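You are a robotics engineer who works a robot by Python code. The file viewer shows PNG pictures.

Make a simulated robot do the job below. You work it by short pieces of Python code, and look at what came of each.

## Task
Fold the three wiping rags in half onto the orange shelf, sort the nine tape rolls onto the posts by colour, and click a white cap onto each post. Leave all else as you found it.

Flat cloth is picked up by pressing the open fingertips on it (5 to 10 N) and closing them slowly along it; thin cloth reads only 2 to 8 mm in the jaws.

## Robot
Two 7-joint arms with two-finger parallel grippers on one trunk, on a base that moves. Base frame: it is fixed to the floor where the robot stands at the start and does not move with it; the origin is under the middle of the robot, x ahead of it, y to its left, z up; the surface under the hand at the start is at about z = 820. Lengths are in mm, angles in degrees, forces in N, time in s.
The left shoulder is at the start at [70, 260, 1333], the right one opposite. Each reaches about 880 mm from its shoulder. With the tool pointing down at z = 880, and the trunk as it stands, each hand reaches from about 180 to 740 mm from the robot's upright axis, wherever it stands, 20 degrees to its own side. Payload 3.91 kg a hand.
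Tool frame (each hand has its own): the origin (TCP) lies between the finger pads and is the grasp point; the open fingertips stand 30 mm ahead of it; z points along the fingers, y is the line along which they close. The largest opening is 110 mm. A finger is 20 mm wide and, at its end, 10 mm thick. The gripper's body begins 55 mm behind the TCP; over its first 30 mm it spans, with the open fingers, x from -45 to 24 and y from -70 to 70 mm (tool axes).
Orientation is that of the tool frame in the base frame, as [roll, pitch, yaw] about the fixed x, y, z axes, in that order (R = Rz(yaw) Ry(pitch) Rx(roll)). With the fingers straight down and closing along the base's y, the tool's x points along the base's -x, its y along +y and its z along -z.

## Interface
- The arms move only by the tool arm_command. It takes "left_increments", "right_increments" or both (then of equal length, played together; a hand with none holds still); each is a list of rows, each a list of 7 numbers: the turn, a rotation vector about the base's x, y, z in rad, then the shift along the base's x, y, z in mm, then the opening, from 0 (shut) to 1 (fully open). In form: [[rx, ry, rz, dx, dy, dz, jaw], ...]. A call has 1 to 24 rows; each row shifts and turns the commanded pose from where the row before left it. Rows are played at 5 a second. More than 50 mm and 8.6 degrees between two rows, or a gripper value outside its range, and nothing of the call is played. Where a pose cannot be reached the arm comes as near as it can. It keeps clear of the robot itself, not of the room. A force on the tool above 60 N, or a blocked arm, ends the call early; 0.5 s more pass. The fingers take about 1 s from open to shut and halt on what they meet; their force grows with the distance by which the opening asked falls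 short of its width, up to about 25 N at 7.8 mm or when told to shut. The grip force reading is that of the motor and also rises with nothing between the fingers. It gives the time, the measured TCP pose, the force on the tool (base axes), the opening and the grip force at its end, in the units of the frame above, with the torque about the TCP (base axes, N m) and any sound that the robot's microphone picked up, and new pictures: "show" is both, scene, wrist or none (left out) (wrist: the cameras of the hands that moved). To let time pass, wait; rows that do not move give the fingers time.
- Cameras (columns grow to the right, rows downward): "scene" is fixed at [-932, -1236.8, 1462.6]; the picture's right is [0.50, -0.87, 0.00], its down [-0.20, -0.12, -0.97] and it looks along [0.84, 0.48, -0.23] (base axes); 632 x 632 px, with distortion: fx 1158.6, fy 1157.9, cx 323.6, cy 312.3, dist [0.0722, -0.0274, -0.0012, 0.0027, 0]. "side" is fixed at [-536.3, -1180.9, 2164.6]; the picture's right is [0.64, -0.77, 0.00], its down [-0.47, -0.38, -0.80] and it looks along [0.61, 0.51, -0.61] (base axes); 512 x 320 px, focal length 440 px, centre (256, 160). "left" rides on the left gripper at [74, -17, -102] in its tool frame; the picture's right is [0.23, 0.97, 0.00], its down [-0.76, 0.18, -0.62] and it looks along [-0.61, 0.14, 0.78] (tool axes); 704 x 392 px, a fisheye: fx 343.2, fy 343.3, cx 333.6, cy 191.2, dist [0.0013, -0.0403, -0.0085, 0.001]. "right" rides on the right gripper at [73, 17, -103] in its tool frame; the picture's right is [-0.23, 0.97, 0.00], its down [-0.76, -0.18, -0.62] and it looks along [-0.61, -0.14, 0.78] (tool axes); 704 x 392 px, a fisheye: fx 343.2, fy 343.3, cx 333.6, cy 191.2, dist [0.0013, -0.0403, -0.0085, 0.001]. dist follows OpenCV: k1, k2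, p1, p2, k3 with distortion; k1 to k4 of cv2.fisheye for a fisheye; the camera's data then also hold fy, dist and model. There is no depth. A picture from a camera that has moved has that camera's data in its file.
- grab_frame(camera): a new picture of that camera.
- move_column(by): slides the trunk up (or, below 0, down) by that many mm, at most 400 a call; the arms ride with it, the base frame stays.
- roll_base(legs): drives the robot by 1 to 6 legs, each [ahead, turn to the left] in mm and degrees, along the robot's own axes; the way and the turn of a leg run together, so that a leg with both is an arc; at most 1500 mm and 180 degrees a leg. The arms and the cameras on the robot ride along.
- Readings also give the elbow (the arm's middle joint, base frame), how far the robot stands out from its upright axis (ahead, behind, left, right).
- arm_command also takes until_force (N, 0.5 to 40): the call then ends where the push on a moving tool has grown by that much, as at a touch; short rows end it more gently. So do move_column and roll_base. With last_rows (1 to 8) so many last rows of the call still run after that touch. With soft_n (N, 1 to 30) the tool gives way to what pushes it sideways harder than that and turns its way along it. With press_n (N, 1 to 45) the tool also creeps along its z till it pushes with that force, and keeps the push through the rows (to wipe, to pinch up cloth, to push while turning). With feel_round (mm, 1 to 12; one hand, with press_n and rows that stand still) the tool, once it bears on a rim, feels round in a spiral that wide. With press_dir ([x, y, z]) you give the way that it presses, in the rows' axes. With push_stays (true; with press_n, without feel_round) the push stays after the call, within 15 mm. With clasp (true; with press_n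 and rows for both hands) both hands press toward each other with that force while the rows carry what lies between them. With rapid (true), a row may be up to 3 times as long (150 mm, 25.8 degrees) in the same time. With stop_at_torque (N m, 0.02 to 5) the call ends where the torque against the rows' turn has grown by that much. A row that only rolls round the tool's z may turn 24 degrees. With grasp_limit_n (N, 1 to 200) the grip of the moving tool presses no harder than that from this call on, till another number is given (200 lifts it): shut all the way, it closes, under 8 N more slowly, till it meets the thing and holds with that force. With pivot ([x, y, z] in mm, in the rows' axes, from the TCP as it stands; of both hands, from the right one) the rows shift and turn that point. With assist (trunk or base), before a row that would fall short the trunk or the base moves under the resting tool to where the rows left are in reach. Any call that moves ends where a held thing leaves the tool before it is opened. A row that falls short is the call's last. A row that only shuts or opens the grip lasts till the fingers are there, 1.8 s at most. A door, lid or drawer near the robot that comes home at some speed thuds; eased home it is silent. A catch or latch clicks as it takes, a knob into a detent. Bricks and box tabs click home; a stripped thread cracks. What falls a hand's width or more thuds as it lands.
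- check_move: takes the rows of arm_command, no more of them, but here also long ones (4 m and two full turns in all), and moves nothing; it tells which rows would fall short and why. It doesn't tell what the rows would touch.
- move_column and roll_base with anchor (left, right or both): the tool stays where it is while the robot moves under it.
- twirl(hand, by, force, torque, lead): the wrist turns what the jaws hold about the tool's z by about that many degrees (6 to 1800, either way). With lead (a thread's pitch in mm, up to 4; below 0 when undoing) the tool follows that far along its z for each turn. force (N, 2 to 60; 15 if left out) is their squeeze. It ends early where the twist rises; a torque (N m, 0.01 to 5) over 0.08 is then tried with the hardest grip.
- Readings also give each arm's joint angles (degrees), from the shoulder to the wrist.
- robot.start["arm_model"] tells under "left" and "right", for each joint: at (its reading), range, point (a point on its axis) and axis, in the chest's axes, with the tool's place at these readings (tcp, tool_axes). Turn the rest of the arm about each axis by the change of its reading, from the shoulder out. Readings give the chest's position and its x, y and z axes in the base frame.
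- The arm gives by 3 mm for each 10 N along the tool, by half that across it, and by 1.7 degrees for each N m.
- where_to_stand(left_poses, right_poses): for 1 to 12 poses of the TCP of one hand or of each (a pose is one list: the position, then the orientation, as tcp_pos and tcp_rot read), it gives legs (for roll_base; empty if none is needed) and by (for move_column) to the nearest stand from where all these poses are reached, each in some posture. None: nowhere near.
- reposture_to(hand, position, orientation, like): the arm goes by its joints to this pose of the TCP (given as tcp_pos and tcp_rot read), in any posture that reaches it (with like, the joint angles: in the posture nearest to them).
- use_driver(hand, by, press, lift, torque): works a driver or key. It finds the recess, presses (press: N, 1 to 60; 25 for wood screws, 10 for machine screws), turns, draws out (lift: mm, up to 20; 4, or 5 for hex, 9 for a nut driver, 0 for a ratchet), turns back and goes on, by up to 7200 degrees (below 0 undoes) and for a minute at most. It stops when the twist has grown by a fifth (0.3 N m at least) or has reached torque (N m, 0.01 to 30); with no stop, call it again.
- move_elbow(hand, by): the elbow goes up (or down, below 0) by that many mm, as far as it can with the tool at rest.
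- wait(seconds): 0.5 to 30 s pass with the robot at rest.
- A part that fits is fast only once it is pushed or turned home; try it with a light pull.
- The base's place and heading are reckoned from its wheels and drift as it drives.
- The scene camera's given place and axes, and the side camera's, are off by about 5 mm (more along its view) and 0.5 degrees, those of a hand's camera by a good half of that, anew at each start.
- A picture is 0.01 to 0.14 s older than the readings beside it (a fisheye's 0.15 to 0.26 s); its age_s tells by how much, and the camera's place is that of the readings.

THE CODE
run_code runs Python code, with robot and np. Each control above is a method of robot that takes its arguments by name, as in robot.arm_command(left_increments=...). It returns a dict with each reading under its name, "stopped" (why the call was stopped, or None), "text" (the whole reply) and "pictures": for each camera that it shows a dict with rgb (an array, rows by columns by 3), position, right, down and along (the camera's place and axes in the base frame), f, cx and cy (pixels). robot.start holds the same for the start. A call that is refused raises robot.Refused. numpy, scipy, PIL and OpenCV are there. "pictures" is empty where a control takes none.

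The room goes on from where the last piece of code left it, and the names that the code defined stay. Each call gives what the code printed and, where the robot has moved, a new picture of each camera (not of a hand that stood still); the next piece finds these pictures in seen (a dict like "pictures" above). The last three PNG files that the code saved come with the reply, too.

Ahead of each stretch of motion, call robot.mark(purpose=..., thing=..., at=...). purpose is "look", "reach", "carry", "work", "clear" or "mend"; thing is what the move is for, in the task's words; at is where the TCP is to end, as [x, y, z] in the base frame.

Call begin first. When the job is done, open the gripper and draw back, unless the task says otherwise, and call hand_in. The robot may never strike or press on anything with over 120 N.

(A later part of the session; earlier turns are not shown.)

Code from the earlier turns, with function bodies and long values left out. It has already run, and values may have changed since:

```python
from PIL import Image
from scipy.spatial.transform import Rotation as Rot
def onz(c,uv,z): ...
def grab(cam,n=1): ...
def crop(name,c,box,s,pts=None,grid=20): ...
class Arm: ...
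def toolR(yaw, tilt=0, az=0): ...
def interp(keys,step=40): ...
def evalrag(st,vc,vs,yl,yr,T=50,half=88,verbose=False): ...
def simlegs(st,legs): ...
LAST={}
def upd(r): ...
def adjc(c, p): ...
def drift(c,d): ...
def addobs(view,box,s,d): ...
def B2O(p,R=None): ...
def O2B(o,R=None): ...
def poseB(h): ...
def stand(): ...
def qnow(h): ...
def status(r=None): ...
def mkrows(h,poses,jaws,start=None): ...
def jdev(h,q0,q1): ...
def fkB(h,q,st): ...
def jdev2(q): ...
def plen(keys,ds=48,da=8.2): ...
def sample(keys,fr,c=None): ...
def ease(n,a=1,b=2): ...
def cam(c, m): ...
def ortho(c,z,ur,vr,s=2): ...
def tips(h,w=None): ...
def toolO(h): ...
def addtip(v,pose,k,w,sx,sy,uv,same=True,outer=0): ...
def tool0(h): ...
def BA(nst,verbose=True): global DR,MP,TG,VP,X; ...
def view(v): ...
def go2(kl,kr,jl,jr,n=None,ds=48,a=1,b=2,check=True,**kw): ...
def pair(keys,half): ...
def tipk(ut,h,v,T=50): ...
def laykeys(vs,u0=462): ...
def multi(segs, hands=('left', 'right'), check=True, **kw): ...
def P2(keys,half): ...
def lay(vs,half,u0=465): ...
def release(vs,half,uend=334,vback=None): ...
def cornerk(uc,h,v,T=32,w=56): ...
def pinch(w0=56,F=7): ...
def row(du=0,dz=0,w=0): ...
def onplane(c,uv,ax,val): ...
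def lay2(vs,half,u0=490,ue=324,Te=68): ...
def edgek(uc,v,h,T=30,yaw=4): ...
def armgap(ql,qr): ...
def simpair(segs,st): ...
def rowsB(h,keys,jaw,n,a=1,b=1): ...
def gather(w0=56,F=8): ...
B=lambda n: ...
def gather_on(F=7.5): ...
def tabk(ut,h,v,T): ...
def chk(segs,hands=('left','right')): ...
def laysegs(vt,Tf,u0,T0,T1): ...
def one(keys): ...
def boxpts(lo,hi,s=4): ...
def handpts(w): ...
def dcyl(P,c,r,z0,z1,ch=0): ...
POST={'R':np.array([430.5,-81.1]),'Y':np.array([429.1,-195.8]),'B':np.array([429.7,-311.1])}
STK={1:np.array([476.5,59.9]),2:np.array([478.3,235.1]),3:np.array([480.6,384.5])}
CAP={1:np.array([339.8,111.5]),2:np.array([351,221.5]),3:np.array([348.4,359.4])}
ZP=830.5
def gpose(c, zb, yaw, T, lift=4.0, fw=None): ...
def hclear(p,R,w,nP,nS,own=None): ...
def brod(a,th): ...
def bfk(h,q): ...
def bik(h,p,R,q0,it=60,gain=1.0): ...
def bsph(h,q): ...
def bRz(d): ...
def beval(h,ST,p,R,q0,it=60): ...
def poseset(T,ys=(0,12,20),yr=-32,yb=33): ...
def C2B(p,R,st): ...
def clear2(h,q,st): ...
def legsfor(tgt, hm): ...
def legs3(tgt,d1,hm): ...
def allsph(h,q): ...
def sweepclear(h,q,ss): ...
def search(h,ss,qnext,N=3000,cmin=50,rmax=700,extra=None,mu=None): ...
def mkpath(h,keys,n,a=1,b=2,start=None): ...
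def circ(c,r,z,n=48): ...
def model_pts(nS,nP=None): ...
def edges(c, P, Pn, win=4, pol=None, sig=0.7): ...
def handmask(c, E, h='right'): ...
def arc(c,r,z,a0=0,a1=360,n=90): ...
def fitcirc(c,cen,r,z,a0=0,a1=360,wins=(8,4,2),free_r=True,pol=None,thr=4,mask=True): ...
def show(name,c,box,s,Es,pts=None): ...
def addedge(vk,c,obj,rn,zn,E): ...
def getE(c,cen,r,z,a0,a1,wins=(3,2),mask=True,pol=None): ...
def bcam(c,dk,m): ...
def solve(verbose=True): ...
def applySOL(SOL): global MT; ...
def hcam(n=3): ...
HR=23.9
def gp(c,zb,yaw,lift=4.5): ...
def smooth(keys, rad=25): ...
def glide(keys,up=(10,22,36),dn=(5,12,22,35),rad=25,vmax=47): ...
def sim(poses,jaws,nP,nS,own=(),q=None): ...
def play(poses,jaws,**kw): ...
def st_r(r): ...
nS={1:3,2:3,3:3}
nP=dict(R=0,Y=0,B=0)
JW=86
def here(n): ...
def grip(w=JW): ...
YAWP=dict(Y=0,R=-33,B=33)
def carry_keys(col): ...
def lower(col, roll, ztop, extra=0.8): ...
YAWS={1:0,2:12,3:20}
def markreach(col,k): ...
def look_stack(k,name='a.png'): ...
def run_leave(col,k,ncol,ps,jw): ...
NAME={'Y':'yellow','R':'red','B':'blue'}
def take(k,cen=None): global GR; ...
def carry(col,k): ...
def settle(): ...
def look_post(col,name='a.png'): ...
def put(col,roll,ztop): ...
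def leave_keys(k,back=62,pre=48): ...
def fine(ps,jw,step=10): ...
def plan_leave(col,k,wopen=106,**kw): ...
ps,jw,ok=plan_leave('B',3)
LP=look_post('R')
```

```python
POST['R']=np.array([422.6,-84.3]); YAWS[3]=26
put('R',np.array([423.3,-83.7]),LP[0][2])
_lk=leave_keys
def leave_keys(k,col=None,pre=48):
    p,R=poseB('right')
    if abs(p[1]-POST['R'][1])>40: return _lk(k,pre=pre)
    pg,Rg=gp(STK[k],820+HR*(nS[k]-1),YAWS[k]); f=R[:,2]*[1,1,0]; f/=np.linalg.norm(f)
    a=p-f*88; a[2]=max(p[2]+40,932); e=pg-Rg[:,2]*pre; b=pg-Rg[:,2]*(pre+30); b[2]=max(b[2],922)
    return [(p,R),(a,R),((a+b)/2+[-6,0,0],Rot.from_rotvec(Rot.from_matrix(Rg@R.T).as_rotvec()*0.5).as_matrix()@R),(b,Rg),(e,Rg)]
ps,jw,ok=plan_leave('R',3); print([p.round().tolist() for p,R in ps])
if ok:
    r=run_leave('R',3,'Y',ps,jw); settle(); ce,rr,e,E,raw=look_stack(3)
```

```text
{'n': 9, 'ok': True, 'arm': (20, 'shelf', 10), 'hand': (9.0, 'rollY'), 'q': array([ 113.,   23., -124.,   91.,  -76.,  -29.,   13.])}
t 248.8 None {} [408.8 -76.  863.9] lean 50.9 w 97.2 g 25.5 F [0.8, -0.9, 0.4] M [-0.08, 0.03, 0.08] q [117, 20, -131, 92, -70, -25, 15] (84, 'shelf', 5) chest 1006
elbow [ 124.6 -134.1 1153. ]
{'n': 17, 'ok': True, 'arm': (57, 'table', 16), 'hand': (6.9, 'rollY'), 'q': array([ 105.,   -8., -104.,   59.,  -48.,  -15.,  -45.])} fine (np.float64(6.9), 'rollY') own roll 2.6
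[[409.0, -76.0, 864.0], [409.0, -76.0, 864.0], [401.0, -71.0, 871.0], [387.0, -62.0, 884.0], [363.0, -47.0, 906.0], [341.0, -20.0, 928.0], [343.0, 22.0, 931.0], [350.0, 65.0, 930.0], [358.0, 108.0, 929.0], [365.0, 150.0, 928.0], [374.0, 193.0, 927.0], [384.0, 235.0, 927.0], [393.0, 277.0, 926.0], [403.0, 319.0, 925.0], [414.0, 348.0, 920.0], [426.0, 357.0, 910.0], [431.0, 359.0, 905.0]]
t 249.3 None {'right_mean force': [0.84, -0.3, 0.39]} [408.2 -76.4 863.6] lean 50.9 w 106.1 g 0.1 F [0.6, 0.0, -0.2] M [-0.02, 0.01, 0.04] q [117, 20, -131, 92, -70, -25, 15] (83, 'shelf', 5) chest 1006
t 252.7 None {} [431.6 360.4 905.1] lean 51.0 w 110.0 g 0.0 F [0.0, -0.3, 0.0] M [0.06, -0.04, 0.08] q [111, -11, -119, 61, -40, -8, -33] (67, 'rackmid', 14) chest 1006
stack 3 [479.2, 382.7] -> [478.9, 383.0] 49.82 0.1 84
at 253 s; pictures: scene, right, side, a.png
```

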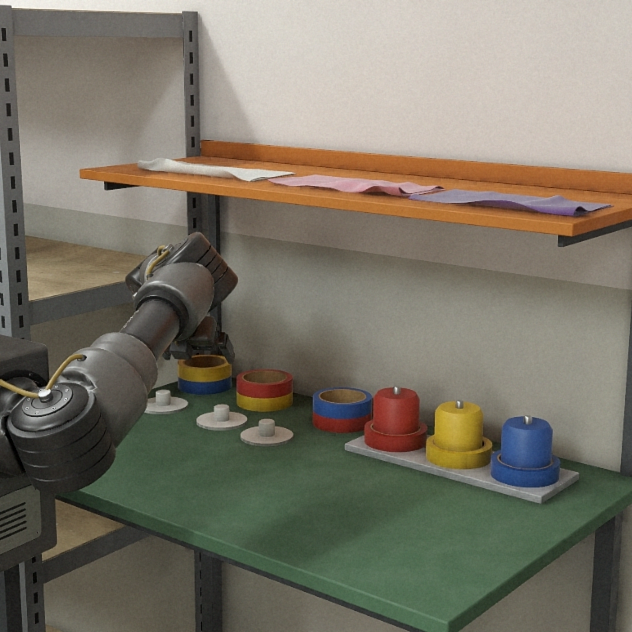

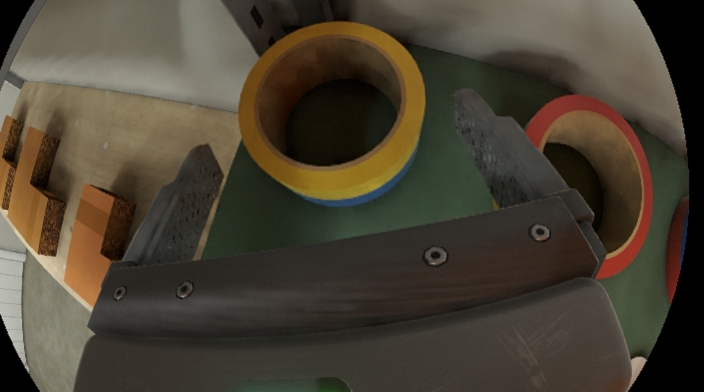

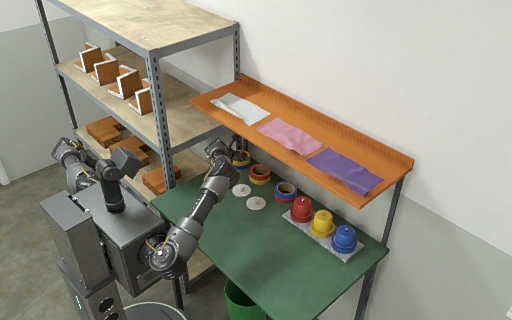

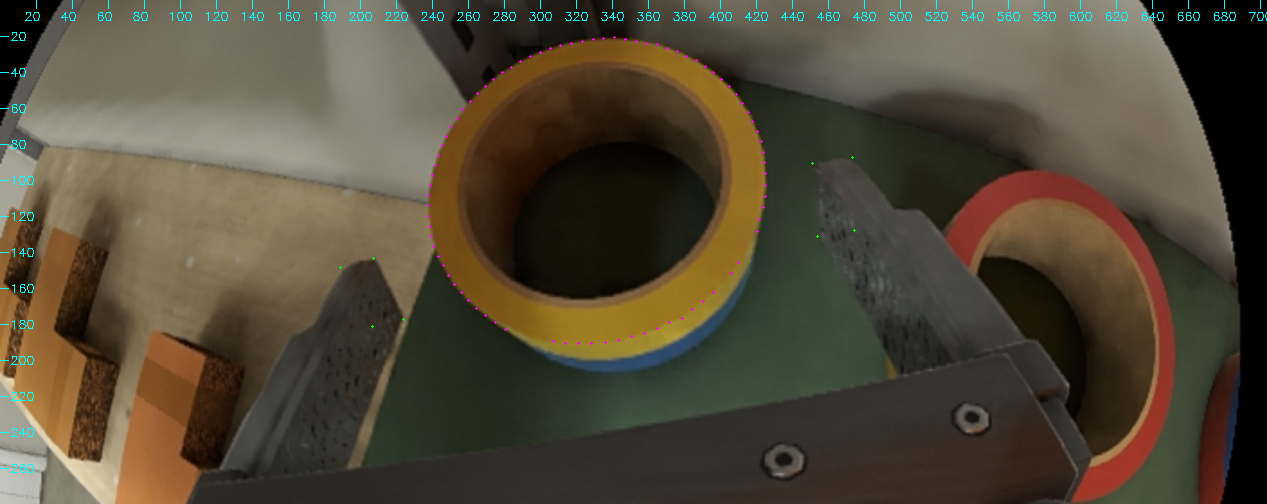

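```python
def rollclear(ps,k=None,col=None):
    best=(1e9,'')
    for p,R in fine(ps,[0]*len(ps))[0]:
        t=p+R@GR; zb=t[2]-HR
        things=[('st%d'%j,STK[j],50,820+HR*nS[j]) for j in STK if nS[j] and j!=k]+[('pin'+j,POST[j],6,923) for j in POST]+[('post'+j,POST[j],36,911.5) for j in POST]+[('cap%d'%j,CAP[j],43,848) for j in CAP]
        for n,c_,r_,z in things:
            a,b=np.linalg.norm(t[:2]-c_)-50-r_,zb-z; d=np.hypot(max(a,0),max(b,0))+min(max(a,b),0); best=min(best,(round(float(d),1),n))
    return best
def carry(col,k):
    ps=glide(carry_keys(col),up=(8,18,30),dn=(5,14,28,40),rad=[8,30])
    o=sim(ps,[100]*len(ps),nP,nS,(k,)); rc_=rollclear(ps,k); print(o,rc_); assert o['ok'] and o['arm'][0]>5 and o['hand'][0]>6 and rc_[0]>6
    robot.mark(purpose='carry',thing=NAME[col]+' tape roll',at=[float(x) for x in B2O(gp(POST[col],ZP+HR*nP[col],YAWP[col])[0])])
    r=play(ps,[JW]*len(ps)); assert not r['stopped']
STK[3]=np.array([479.0,382.9])
take(3); carry('Y',3); LP=look_post('Y')
```

```text
t 255.4 None {'right_mean force': [0.27, -0.58, 0.39]} [464.5 375.4 875.4] lean 50.9 w 94.9 g 21.8 F [0.2, -0.7, 0.6] M [0.08, 0.01, 0.12] q [104, -16, -119, 44, -38, -3, -42] (74, 'rackmid', 14) chest 1005
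{'n': 18, 'ok': True, 'arm': (18, 'shelf', 10), 'hand': (13.5, 'postR'), 'q': array([110.,  58., -94.,  93., -61., -19., -57.])} (7.7, 'pinY')
t 259.5 None {} [ 405.5 -198.3  961.9] lean 51.2 w 94.9 g 22.1 F [0.1, -0.5, -0.5] M [0.06, 0.01, 0.1] q [128, 54, -124, 95, -47, -13, -50] (41, 'shelf', 10) chest 1005
roll expected [421.9, -198.2, 954.4] seen [422.3, -198.7] 49.7 0.08 | post model [421.9, -198.3] pin [422.2, -199.0] 0.14 top [421.7, -199.1] 0.19 74
at 260 s; pictures: scene, right, side, a.png
```

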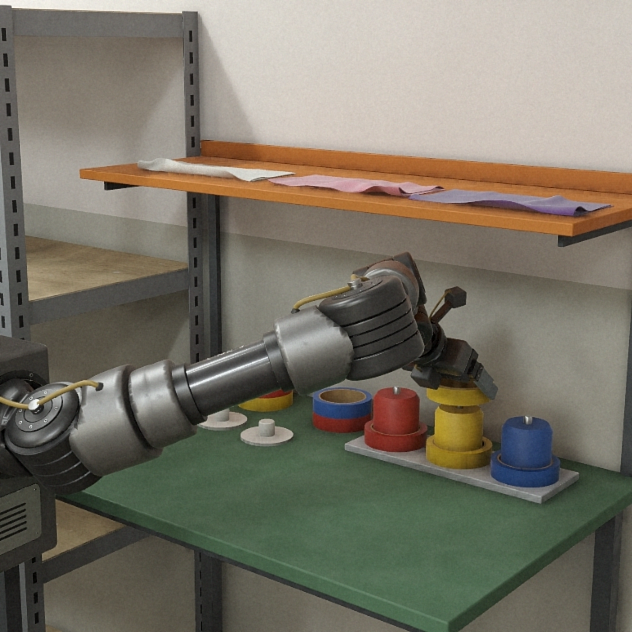

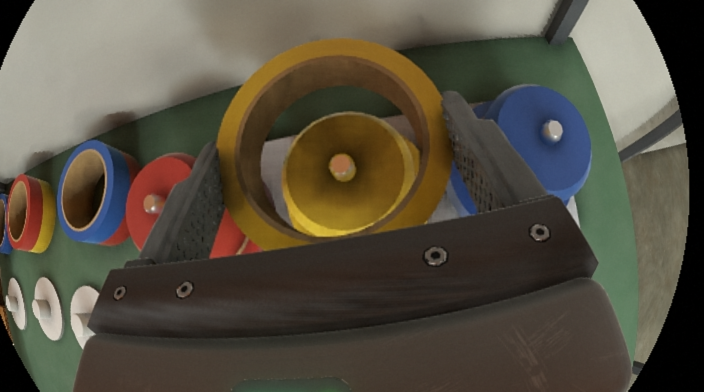

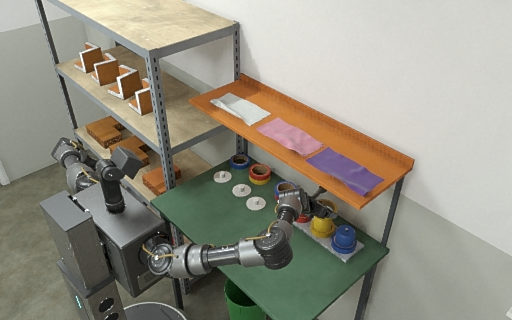

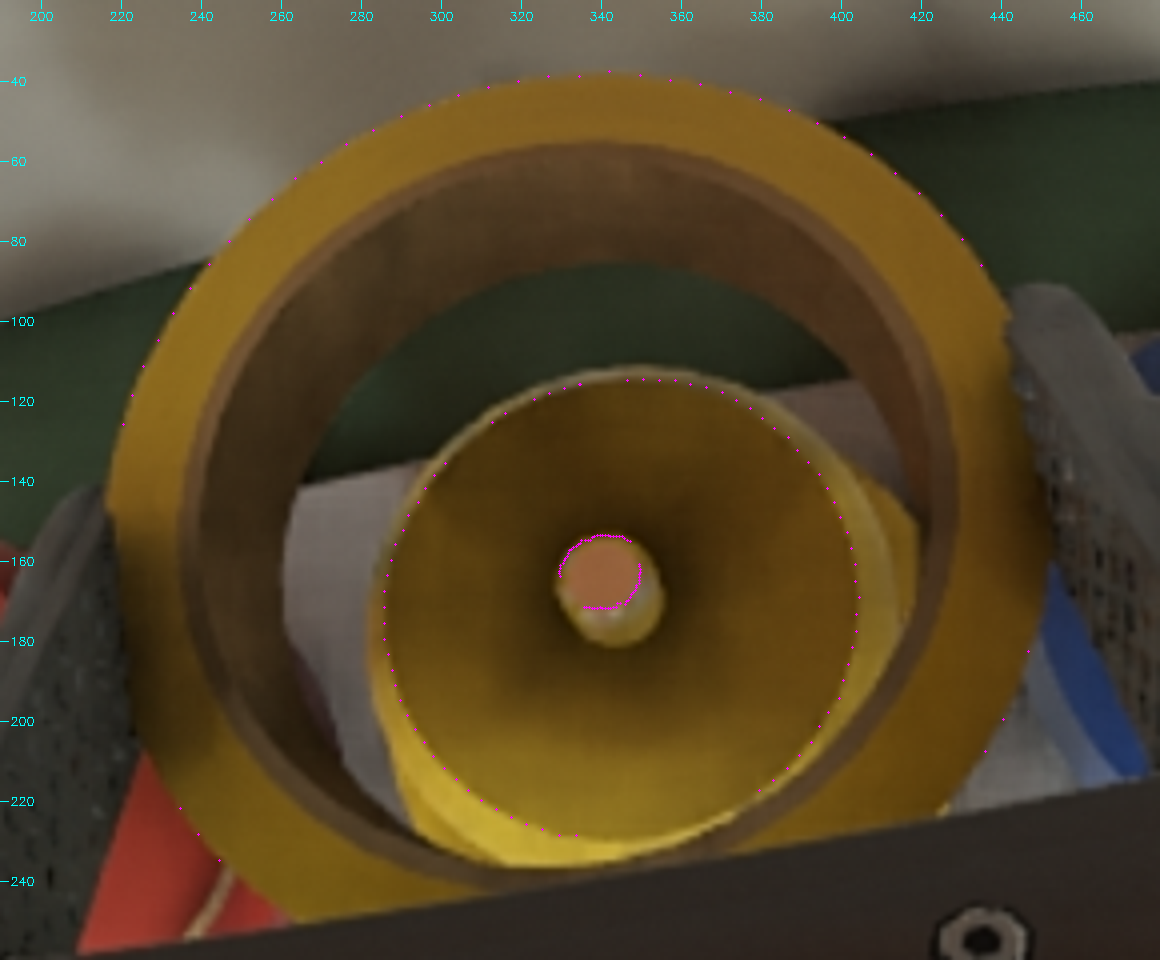

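```python
POST['Y']=np.array([421.9,-198.8])
put('Y',np.array([422.3,-198.6]),LP[0][2])
def plan_next(col,k,wopen=106):
    keys=leave_keys(k); pg,Rg=gp(STK[k],820+HR*(nS[k]-1),YAWS[k]); keys[-1]=(pg,Rg)
    ps=glide(keys,up=(12,24,38),dn=(6,12,17,22,30,40),rad=[34,60,26])
    jw=[wopen]*4+[110]*(len(ps)-4); ps=ps+[ps[-1]]*3; jw=jw+[110,JW,JW]
    nP2=dict(nP); nP2[col]+=1; o=sim(ps,jw[:-2]+[100,100],nP2,nS,(col,k)); F_,W_=fine(ps[:-2],jw[:-2])
    nP3=dict(nP2); nP3[col]=0; nS3=dict(nS); nS3[k]=0
    hc=min(hclear(p,R,w,nP3,nS3) for (p,R),w in zip(F_,W_))
    own=min(dcyl(np.vstack(handpts(w))@R.T+p,POST[col],50,ZP,ZP+HR*nP2[col]) for (p,R),w in zip(F_[:25],W_))
    nx=min(dcyl(np.vstack(handpts(w))@R.T+p,STK[k],50,820,820+HR*nS[k]) for (p,R),w in zip(F_[-25:],W_[-25:]))
    print(o,'fine',hc,'own roll',round(own,1),'next roll',round(nx,1))
    return ps,jw,(o['ok'] and o['arm'][0]>5 and hc[0]>4.5 and own>1.5 and nx>4)
def run_next(col,k,ncol):
    global GR
    ps,jw,ok=plan_next(col,k); assert ok
    robot.mark(purpose='clear',thing=NAME[col]+' tape roll',at=[float(x) for x in B2O(ps[3][0])])
    r=robot.arm_command(right_increments=[[0,0,0,0,0,0,jw[0]/110]]); upd(r); nP[col]+=1; assert LAST['right_width']>103
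    markreach(ncol,k)
    if len(ps)>24:
        r=play(ps[:-3],jw[:-3]); assert not r['stopped']; r=grip()
    else: r=play(ps,jw)
    assert not r['stopped'] and 93<LAST['right_width']<98.5 and LAST['right_grip_force']>15
    nS[k]-=1; p,R=poseB('right'); GR=R.T@(np.r_[STK[k],820+HR*(nS[k]+1)]-p)
def inhand(name='a.png'):
    raw,c=hcam(2); p,R=poseB('right'); top=p+R@GR; a=fitcirc(c,top[:2],50,top[2],0,360,wins=(5,3,2))
    print('roll expected',top.round(1).tolist(),'seen',a[0].round(1).tolist(),round(a[1],2),round(a[2],2),len(a[3])); return top,a
run_next('Y',1,'B'); top,a=inhand()
```

```text
{'n': 8, 'ok': True, 'arm': (44, 'shelf', 10), 'hand': (6.4, 'rollR'), 'q': array([ 104.,   60., -100.,   96.,  -50.,  -24.,  -58.])}
t 262.1 None {} [ 404.7 -198.   887.9] lean 51.2 w 94.9 g 22.0 F [0.2, -0.8, 2.3] M [0.17, -0.02, 0.11] q [118, 57, -122, 97, -41, -20, -53] (104, 'shelf', 10) chest 1005
elbow [   9.5 -334.8 1096. ]
{'n': 17, 'ok': True, 'arm': (44, 'shelf', 10), 'hand': (11.7, 'postR'), 'q': array([ 102.,   25., -101.,   86.,  -60.,  -34.,  -33.])} fine (np.float64(10.5), 'postR') own roll 2.3 next roll 5.0
t 267.1 None {'right_mean force': [0.35, -0.45, -0.21]} [453.9  55.7 875.1] lean 50.8 w 97.2 g 24.9 F [0.3, -0.6, -0.2] M [0.05, -0.03, 0.12] q [111, 21, -118, 87, -51, -26, -24] (90, 'shelf', 5) chest 1006
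roll expected [469.3, 55.9, 867.8] seen [468.9, 55.3] 49.7 0.06 44
at 267 s; pictures: scene, right, side
```

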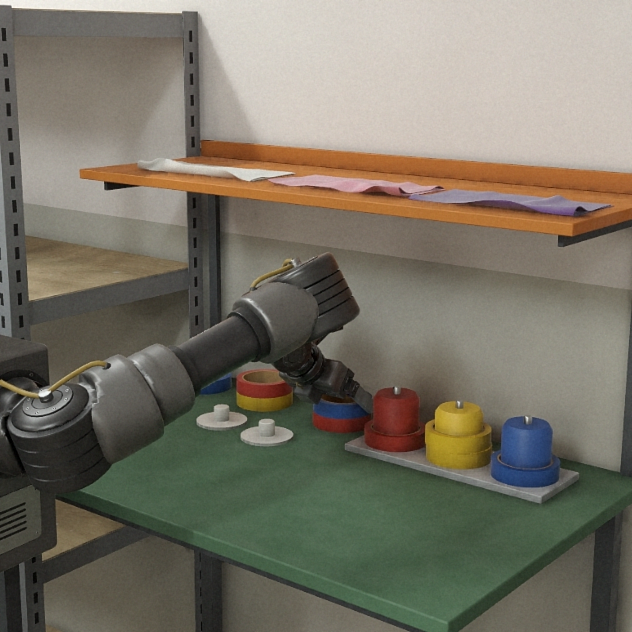

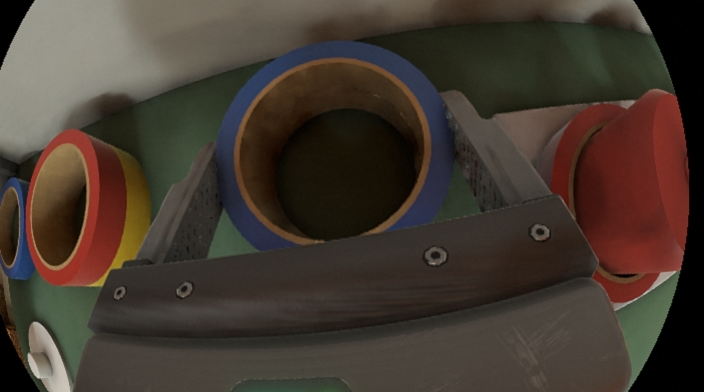

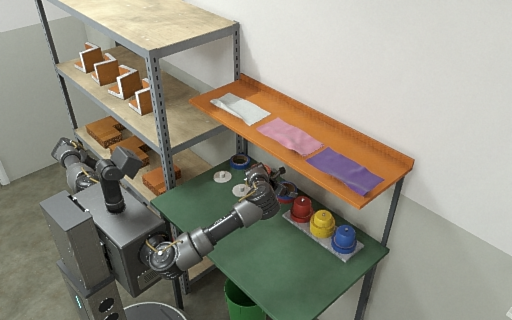

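```python
def put(col,roll,ztop):
    ps=lower(col,roll,ztop,1.8); o=sim(ps,[100]*len(ps),nP,nS,(col,)); print(o); assert o['hand'][0]>5
    r=play(ps,[JW]*len(ps)); assert not r['stopped'] and np.linalg.norm(LAST['right_ft_force'])<9
def deliver(col,k):
    carry(col,k); top,a=inhand(); assert np.linalg.norm(a[0]-top[:2])<2 and a[2]<0.2
    put(col,(a[0]+top[:2])/2,top[2])
deliver('B',1); run_next('B',2,'R'); top,a=inhand()
```

```text
{'n': 14, 'ok': True, 'arm': (17, 'shelf', 10), 'hand': (14.4, 'postR'), 'q': array([ 113.,   59., -103.,   52.,  -57.,   33., -113.])} (8.0, 'pinB')
t 270.4 None {} [ 405.4 -322.6  962. ] lean 51.1 w 97.2 g 24.9 F [0.2, -0.2, -0.4] M [0.03, 0.01, 0.07] q [122, 60, -125, 59, -40, 39, -100] (44, 'shelf', 10) chest 1005
roll expected [418.2, -313.9, 954.8] seen [417.9, -314.6] 49.67 0.13 43
{'n': 8, 'ok': True, 'arm': (46, 'shelf', 10), 'hand': (10.1, 'rollY'), 'q': array([ 104.,   63., -103.,   59.,  -45.,   31., -109.])}
t 272.5 None {} [ 407.3 -322.2  887.7] lean 51.0 w 97.2 g 24.7 F [0.1, -0.9, 1.1] M [-0.01, -0.05, 0.09] q [112, 62, -122, 62, -32, 35, -100] (107, 'brR', 10) chest 1006
{'n': 24, 'ok': True, 'arm': (40, 'shelf', 10), 'hand': (16.6, 'rollY'), 'q': array([ 99.,   6., -96.,  70., -56., -31., -43.])} fine (np.float64(12.2), 'rollY') own roll 2.8 next roll 5.0
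t 278.7 None {'right_mean force': [0.27, -0.69, 0.52]} [458.1 228.2 875.4] lean 50.9 w 97.2 g 25.0 F [0.8, -1.1, 1.7] M [0.06, -0.01, 0.12] q [107, 3, -114, 72, -48, -21, -30] (89, 'shelf', 5) chest 1005
roll expected [473.6, 231.3, 867.8] seen [473.6, 231.3] 49.71 0.07 45
at 279 s; pictures: scene, right, side
```

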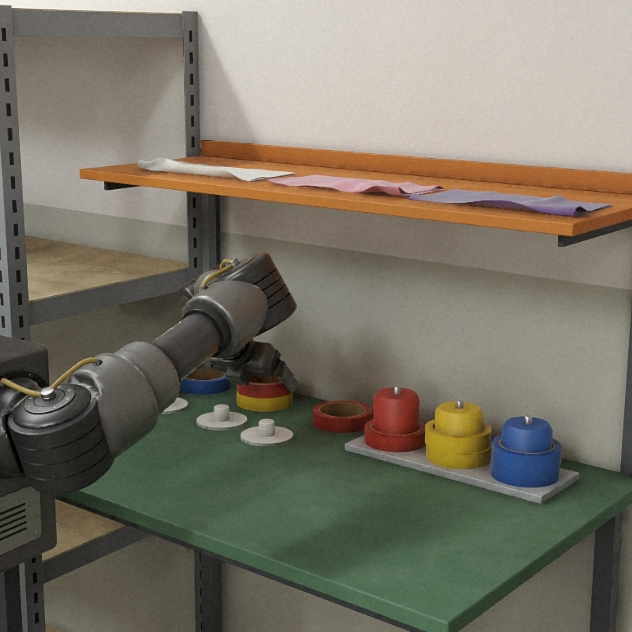

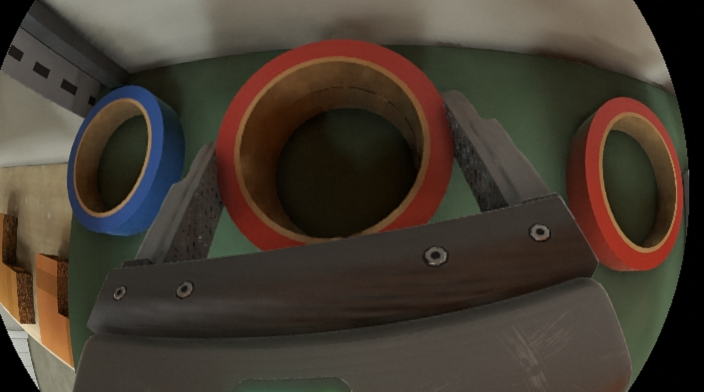

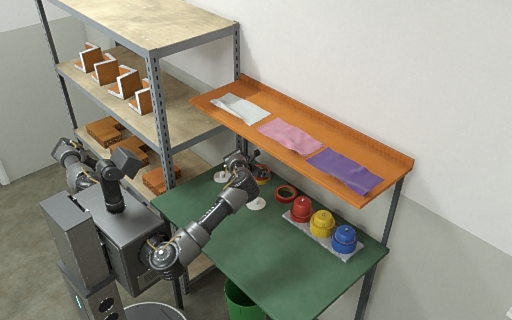

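```python
deliver('R',2); run_next('R',2,'Y'); top,a=inhand()
```

```text
{'n': 12, 'ok': True, 'arm': (11, 'shelf', 10), 'hand': (15.5, 'postR'), 'q': array([ 123.,   22., -122.,   88.,  -79.,  -20.,    7.])} (7.7, 'pinR')
t 281.6 None {} [408.7 -75.1 962.3] lean 50.9 w 97.2 g 24.7 F [0.8, -0.1, -0.9] M [0.01, 0.04, 0.02] q [126, 21, -126, 89, -76, -17, 8] (15, 'shelf', 10) chest 1005
roll expected [422.0, -83.8, 954.7] seen [422.3, -83.6] 49.74 0.08 46
{'n': 8, 'ok': True, 'arm': (20, 'shelf', 10), 'hand': (9.4, 'rollY'), 'q': array([ 116.,   23., -124.,   91.,  -76.,  -26.,   12.])}
t 283.6 None {} [409.5 -76.3 887.4] lean 50.9 w 97.2 g 25.8 F [0.4, -0.1, -1.0] M [0.0, -0.01, 0.05] q [118, 21, -128, 91, -74, -25, 13] (80, 'shelf', 7) chest 1005
{'n': 18, 'ok': True, 'arm': (45, 'table', 14), 'hand': (15.3, 'rollY'), 'q': array([  98.,    6., -100.,   71.,  -53.,  -31.,  -41.])} fine (np.float64(11.0), 'rollY') own roll 2.6 next roll 5.0
t 287.6 stopped in row 14 (right hand): the force on the tool passed its limit at 78 N (the readings are from after the stop); the commanded pose is now the measured one {'stops so far': '1, the hardest at 78 N', 'stopped in row 14 (right hand)': 'the force on the tool passed its limit at 78 N (the readings are from after the stop); the commanded pose is now the measured one'} [440.3 225.7 871. ] lean 51.2 w 110.0 g 0.1 F [0.0, -0.4, 0.2] M [0.04, -0.02, 0.11] q [114, 1, -126, 79, -43, -19, -19] (75, 'shelf', 5) chest 1006
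Traceback (most recent call last):
  File "code128", line 1, in <module>
    deliver('R',2); run_next('R',2,'Y'); top,a=inhand()
                    ~~~~~~~~^^^^^^^^^^^
  File "code126", line 23, in run_next
    assert not r['stopped'] and 93<LAST['right_width']<98.5 and LAST['right_grip_force']>15
           ^^^^^^^^^^^^^^^^^^^^^^^^^^^^^^^^^^^^^^^^^^^^^^^^^^^^^^^^^^^^^^^^^^^^^^^^^^^^^^^^
AssertionError
at 288 s; hardest force stop 78 N; pictures: scene, right, side
```

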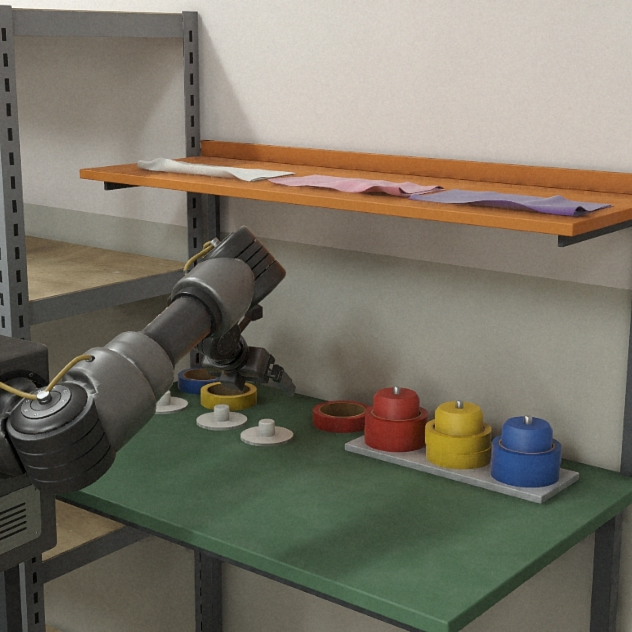

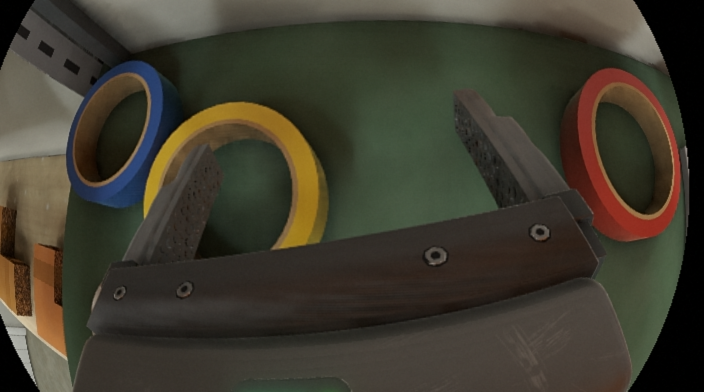

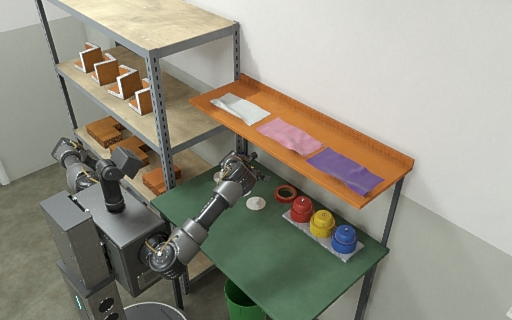

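```python
r=settle(); st_r(r); raw,c=hcam(4); sc=cam(grab('scene',8),'S')
crop('a.png',sc,(130,330,400,460),5,pts=tips('right'))
g=onz(c,[(240,101),(322,190),(146,190)],844); print(g)
ce,rr,e,E=fitcirc(c,[455,285],50,844,-150,60,wins=(14,8,4,2)); print('yellow',ce,rr,e,len(E)); Es=[E]
for k in(1,3):
    o=fitcirc(c,STK[k],50,844,*((-200,20) if k==1 else(-30,170)),wins=(4,3,2),free_r=False); print(k,STK[k],o[0],o[2]); Es.append(o[3])
show('b.png',c,(0,0,704,300),2.2,Es,tips('right'))
print(tips('right').round())
Image.fromarray(ortho(c,844,(330,560),(0,460),3)).save('c.png')
```

```text
t 288.1 None {'right_mean force': [-0.09, -0.36, 0.18], 'stops so far': '1, the hardest at 78 N'} [440.2 225.5 871.3] lean 51.2 w 110.0 g 0.0 F [0.0, -0.4, 0.2] M [0.04, -0.02, 0.11] q [114, 1, -126, 79, -43, -19, -19] (76, 'shelf', 5) chest 1006
[[486.2 279.8 844. ]
 [440.3 233.3 844. ]
 [438.1 332.5 844. ]]
yellow [455.1 294.7] 55.253349420427064 0.2658295769863308 10
1 [469.3  55.9] [468.5  57.2] 0.21077041033339583
3 [479.  382.9] [478.7 381.1] 0.22017776788418786
[[446. 283. 844.]
 [444. 292. 844.]
 [458. 285. 860.]
 [456. 295. 860.]
 [468. 175. 845.]
 [470. 165. 845.]
 [481. 178. 861.]
 [483. 168. 861.]]
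at 288 s; pictures: scene, side, a.png, b.png, c.png
```

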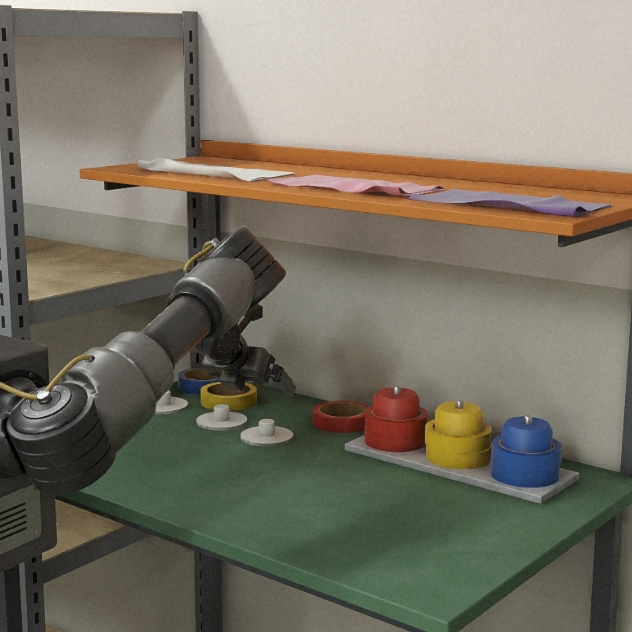

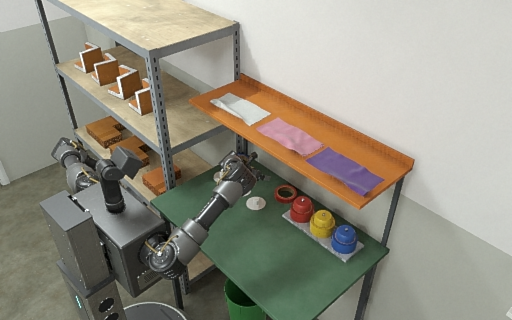

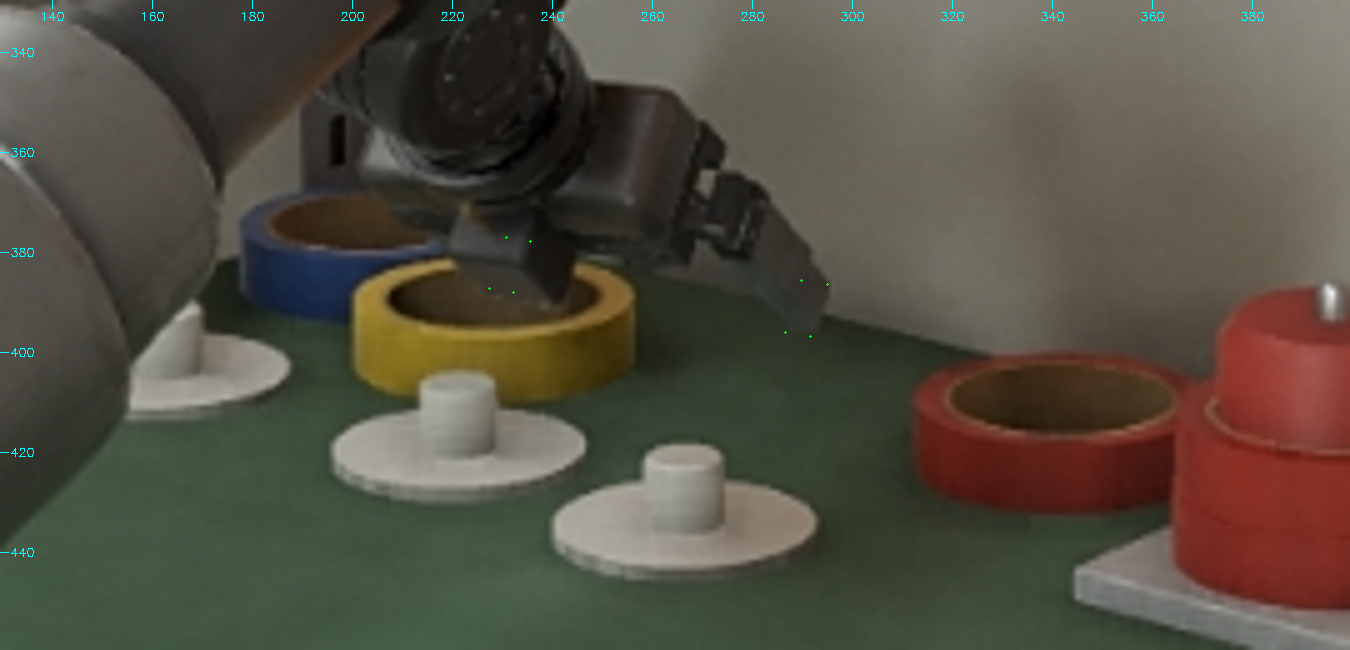

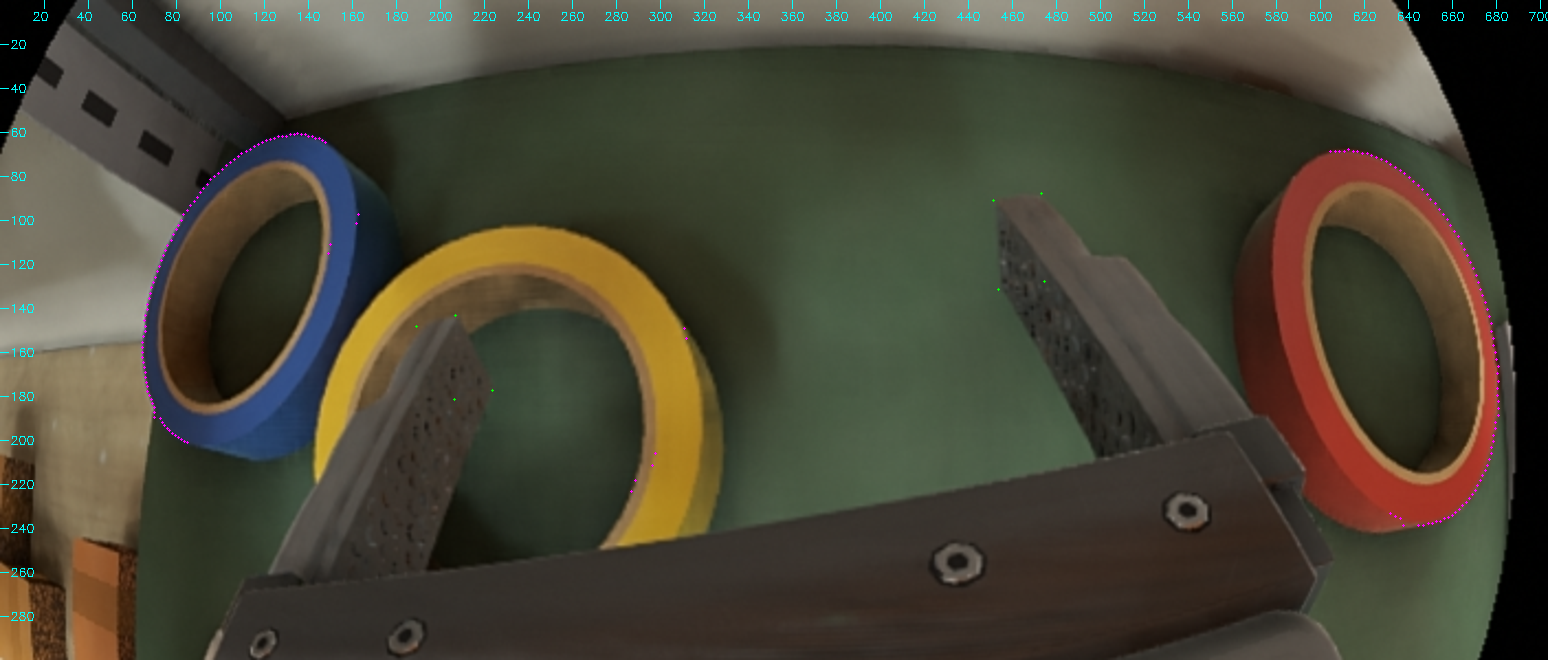

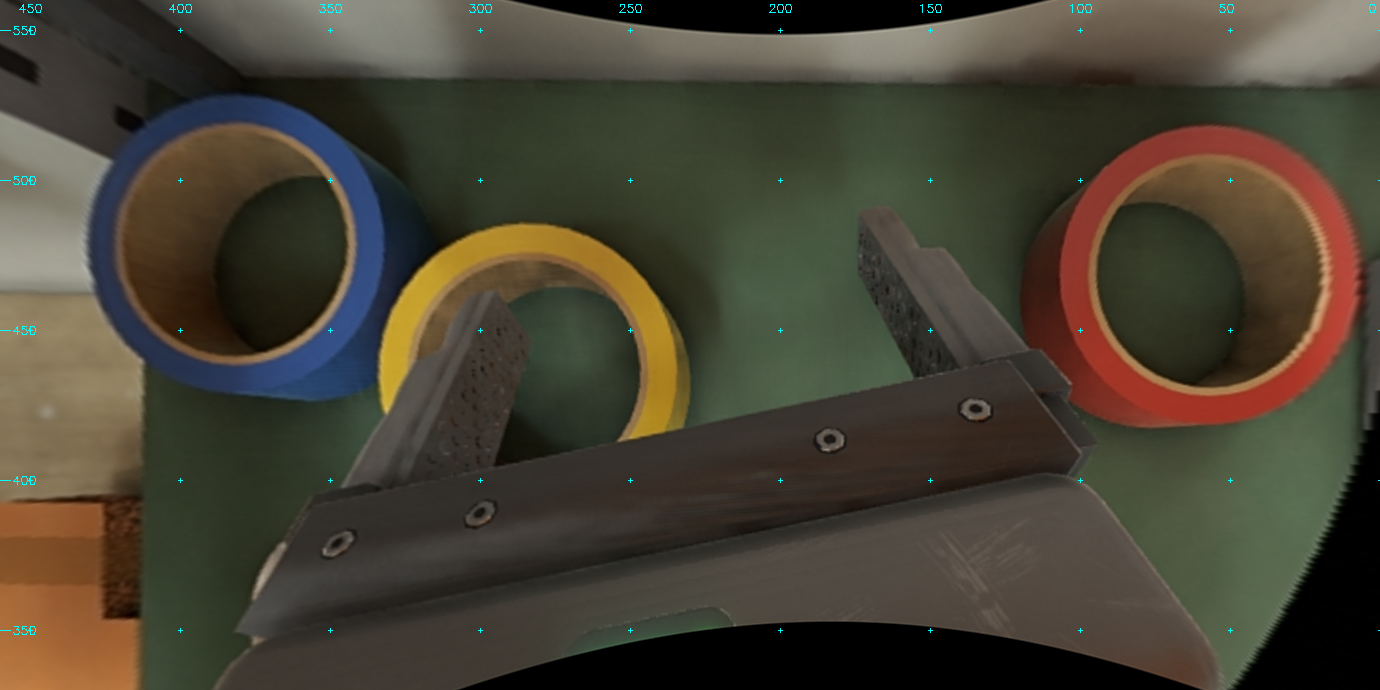

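```python
ce,rr,e,E=fitcirc(c,[436,284],50,844,-100,120,wins=(5,3,2)); print('yellow',ce,rr,e,len(E)); YEL=ce.copy()
_pb=poseB; p0=(np.array([409.5,-76.3,887.4]),toolR(-33,51,-33))
poseB=lambda h:p0
keys=leave_keys(2); pg,Rg=gp(STK[2],820,12); keys[-1]=(pg,Rg); ps=glide(keys,up=(12,24,38),dn=(6,12,17,22,30,40),rad=[34,60,26])
poseB=_pb
P=np.array([p0[0]]+[p for p,R in ps]+[pg]*3); t=np.arange(len(P))*0.2
for i,(p,R) in enumerate(ps): print(i+1,p.round(1),(Rg.T@(p-pg)).round(1))
for tau,dl in((0.1,0.17),(0.2,0.07),(0.27,0)):
    x=P[0].copy(); out=[]
    for tt in np.arange(0,t[-1],0.01):
        u=np.array([np.interp(tt-dl,t,P[:,k]) for k in range(3)]); x+=(u-x)*0.01/tau
        if x[2]<880 and len(out)<1 or x[2]<871 and len(out)<2: out.append((round(tt/0.2,1),(Rg.T@(x-pg)).round(1).tolist()))
    print(tau,out)
print('now',(Rg.T@(poseB('right')[0]-pg)).round(1))
```

```text
yellow [435.9 284.3] 49.71430584410064 0.0719953260336581 77
1 [401.4 -71.  892.3] [ -41.8  280.7 -117. ]
2 [385.1 -60.4 902.2] [ -42.8  266.9 -133.9]
3 [359.4 -43.5 917.7] [ -44.3  245.1 -160.4]
4 [341.4  -9.3 930.3] [ -41.1  207.8 -176.5]
5 [348.   30.8 929.6] [ -32.3  170.  -164.6]
6 [356.8  70.2 928. ] [ -23.1  133.2 -150.5]
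7 [366.8 109.7 926.3] [ -13.    96.7 -135.5]
8 [378.1 149.1 924.7] [  -2.1   60.5 -119.5]
9 [390.2 188.5 923.1] [   9.2   24.5 -103. ]
10 [407.5 215.7 910.6] [ 13.7   1.5 -77.5]
11 [424.8 220.9 890.4] [  9.4   0.  -50.8]
12 [437.5 223.6 875.3] [  5.8  -0.  -31.2]
13 [447.3 225.7 863.6] [  3.    0.  -16.1]
14 [454.2 227.2 855.3] [ 1.  -0.  -5.4]
15 [457.7 227.9 851.2] [0. 0. 0.]
0.1 [(np.float64(13.0), [6.7, 0.2, -36.6]), (np.float64(13.7), [4.7, 0.0, -25.5])]
0.2 [(np.float64(13.0), [6.3, 1.8, -38.0]), (np.float64(13.8), [4.4, 0.8, -25.4])]
0.27 [(np.float64(13.0), [5.6, 4.0, -38.8]), (np.float64(13.8), [3.9, 2.2, -26.0])]
now [  4.6  -1.3 -26.4]
at 288 s; pictures: none, as the robot has not moved
```

```python
STK[2]=YEL.copy(); nS3={1:1,2:0,3:1}
def hclear_all(p,R,w):
    P=np.vstack(handpts(w))@R.T+p
    return {'blue':round(float(dcyl(P,STK[3],50,820,844)),1),**{'cap%d'%k:round(float(min(dcyl(P,CAP[k],43,820,826),dcyl(P,CAP[k],13,820,848))),1) for k in(2,3)}}
for y in(0,8,14,20,26,34):
    print(y,[hclear_all(*gp(STK[2],820,y,l),110) for l in(4.5,8)])
print(nS,nP)
```

```text
0 [{'blue': -4.9, 'cap2': 2.8, 'cap3': 2.8}, {'blue': -3.6, 'cap2': 6.3, 'cap3': 6.3}]
8 [{'blue': -0.2, 'cap2': 2.8, 'cap3': 5.7}, {'blue': -0.2, 'cap2': 6.3, 'cap3': 8.0}]
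14 [{'blue': 5.4, 'cap2': 2.9, 'cap3': 16.2}, {'blue': 5.4, 'cap2': 6.3, 'cap3': 17.8}]
20 [{'blue': 11.7, 'cap2': 5.3, 'cap3': 16.2}, {'blue': 11.7, 'cap2': 7.8, 'cap3': 18.8}]
26 [{'blue': 18.3, 'cap2': 6.8, 'cap3': 13.3}, {'blue': 18.3, 'cap2': 9.5, 'cap3': 15.6}]
34 [{'blue': 27.2, 'cap2': 7.7, 'cap3': 9.8}, {'blue': 27.2, 'cap2': 10.6, 'cap3': 11.7}]
{1: 1, 2: 1, 3: 1} {'R': 2, 'Y': 2, 'B': 2}
at 288 s; pictures: none, as the robot has not moved
```

```python
YAWS[2]=26; LIFT={1:4.5,2:6.5,3:4.5}
p,R=poseB('right'); pg,Rg=gp(STK[2],820,26,LIFT[2])
ps=glide([(p,R),(p+[-14,2,24],R),(pg-Rg[:,2]*62,Rg),(pg-Rg[:,2]*50,Rg)],up=(10,18),dn=(6,12,20),rad=[12,10],vmax=28)
F_,W_=fine(ps,[110]*len(ps),4); print(len(ps),min(hclear(p_,R_,110,nP,nS) for p_,R_ in F_[2:]),[round(float(dcyl(np.vstack(handpts(110))@R_.T+p_,STK[2],50,820,844)),1) for p_,R_ in F_[::3]])
robot.mark(purpose='mend',thing='yellow tape roll',at=[float(x) for x in B2O(pg)])
r=play(ps,[110]*len(ps)); settle(); ce,rr,e,E,raw=look_stack(2)
c=adjc(raw,MT)
Image.fromarray(ortho(c,844,(300,560),(120,460),3)).save('c.png')
```

```text
7 (np.float64(8.0), 'st2') [2.6, 10.5, 18.2, 21.6, 23.0, 22.5, 22.2, 26.0, 23.6]
t 290.2 None {'stops so far': '1, the hardest at 78 N'} [386.2 260.4 884.5] lean 50.9 w 110.0 g 0.1 F [0.0, -0.6, 0.2] M [0.06, -0.03, 0.12] q [117, 5, -123, 91, -37, -20, -27] (72, 'shelf', 5) chest 1006
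stack 2 [435.9, 284.3] -> [435.7, 284.7] 49.78 0.09 87
at 291 s; pictures: scene, right, side, a.png, c.png
```

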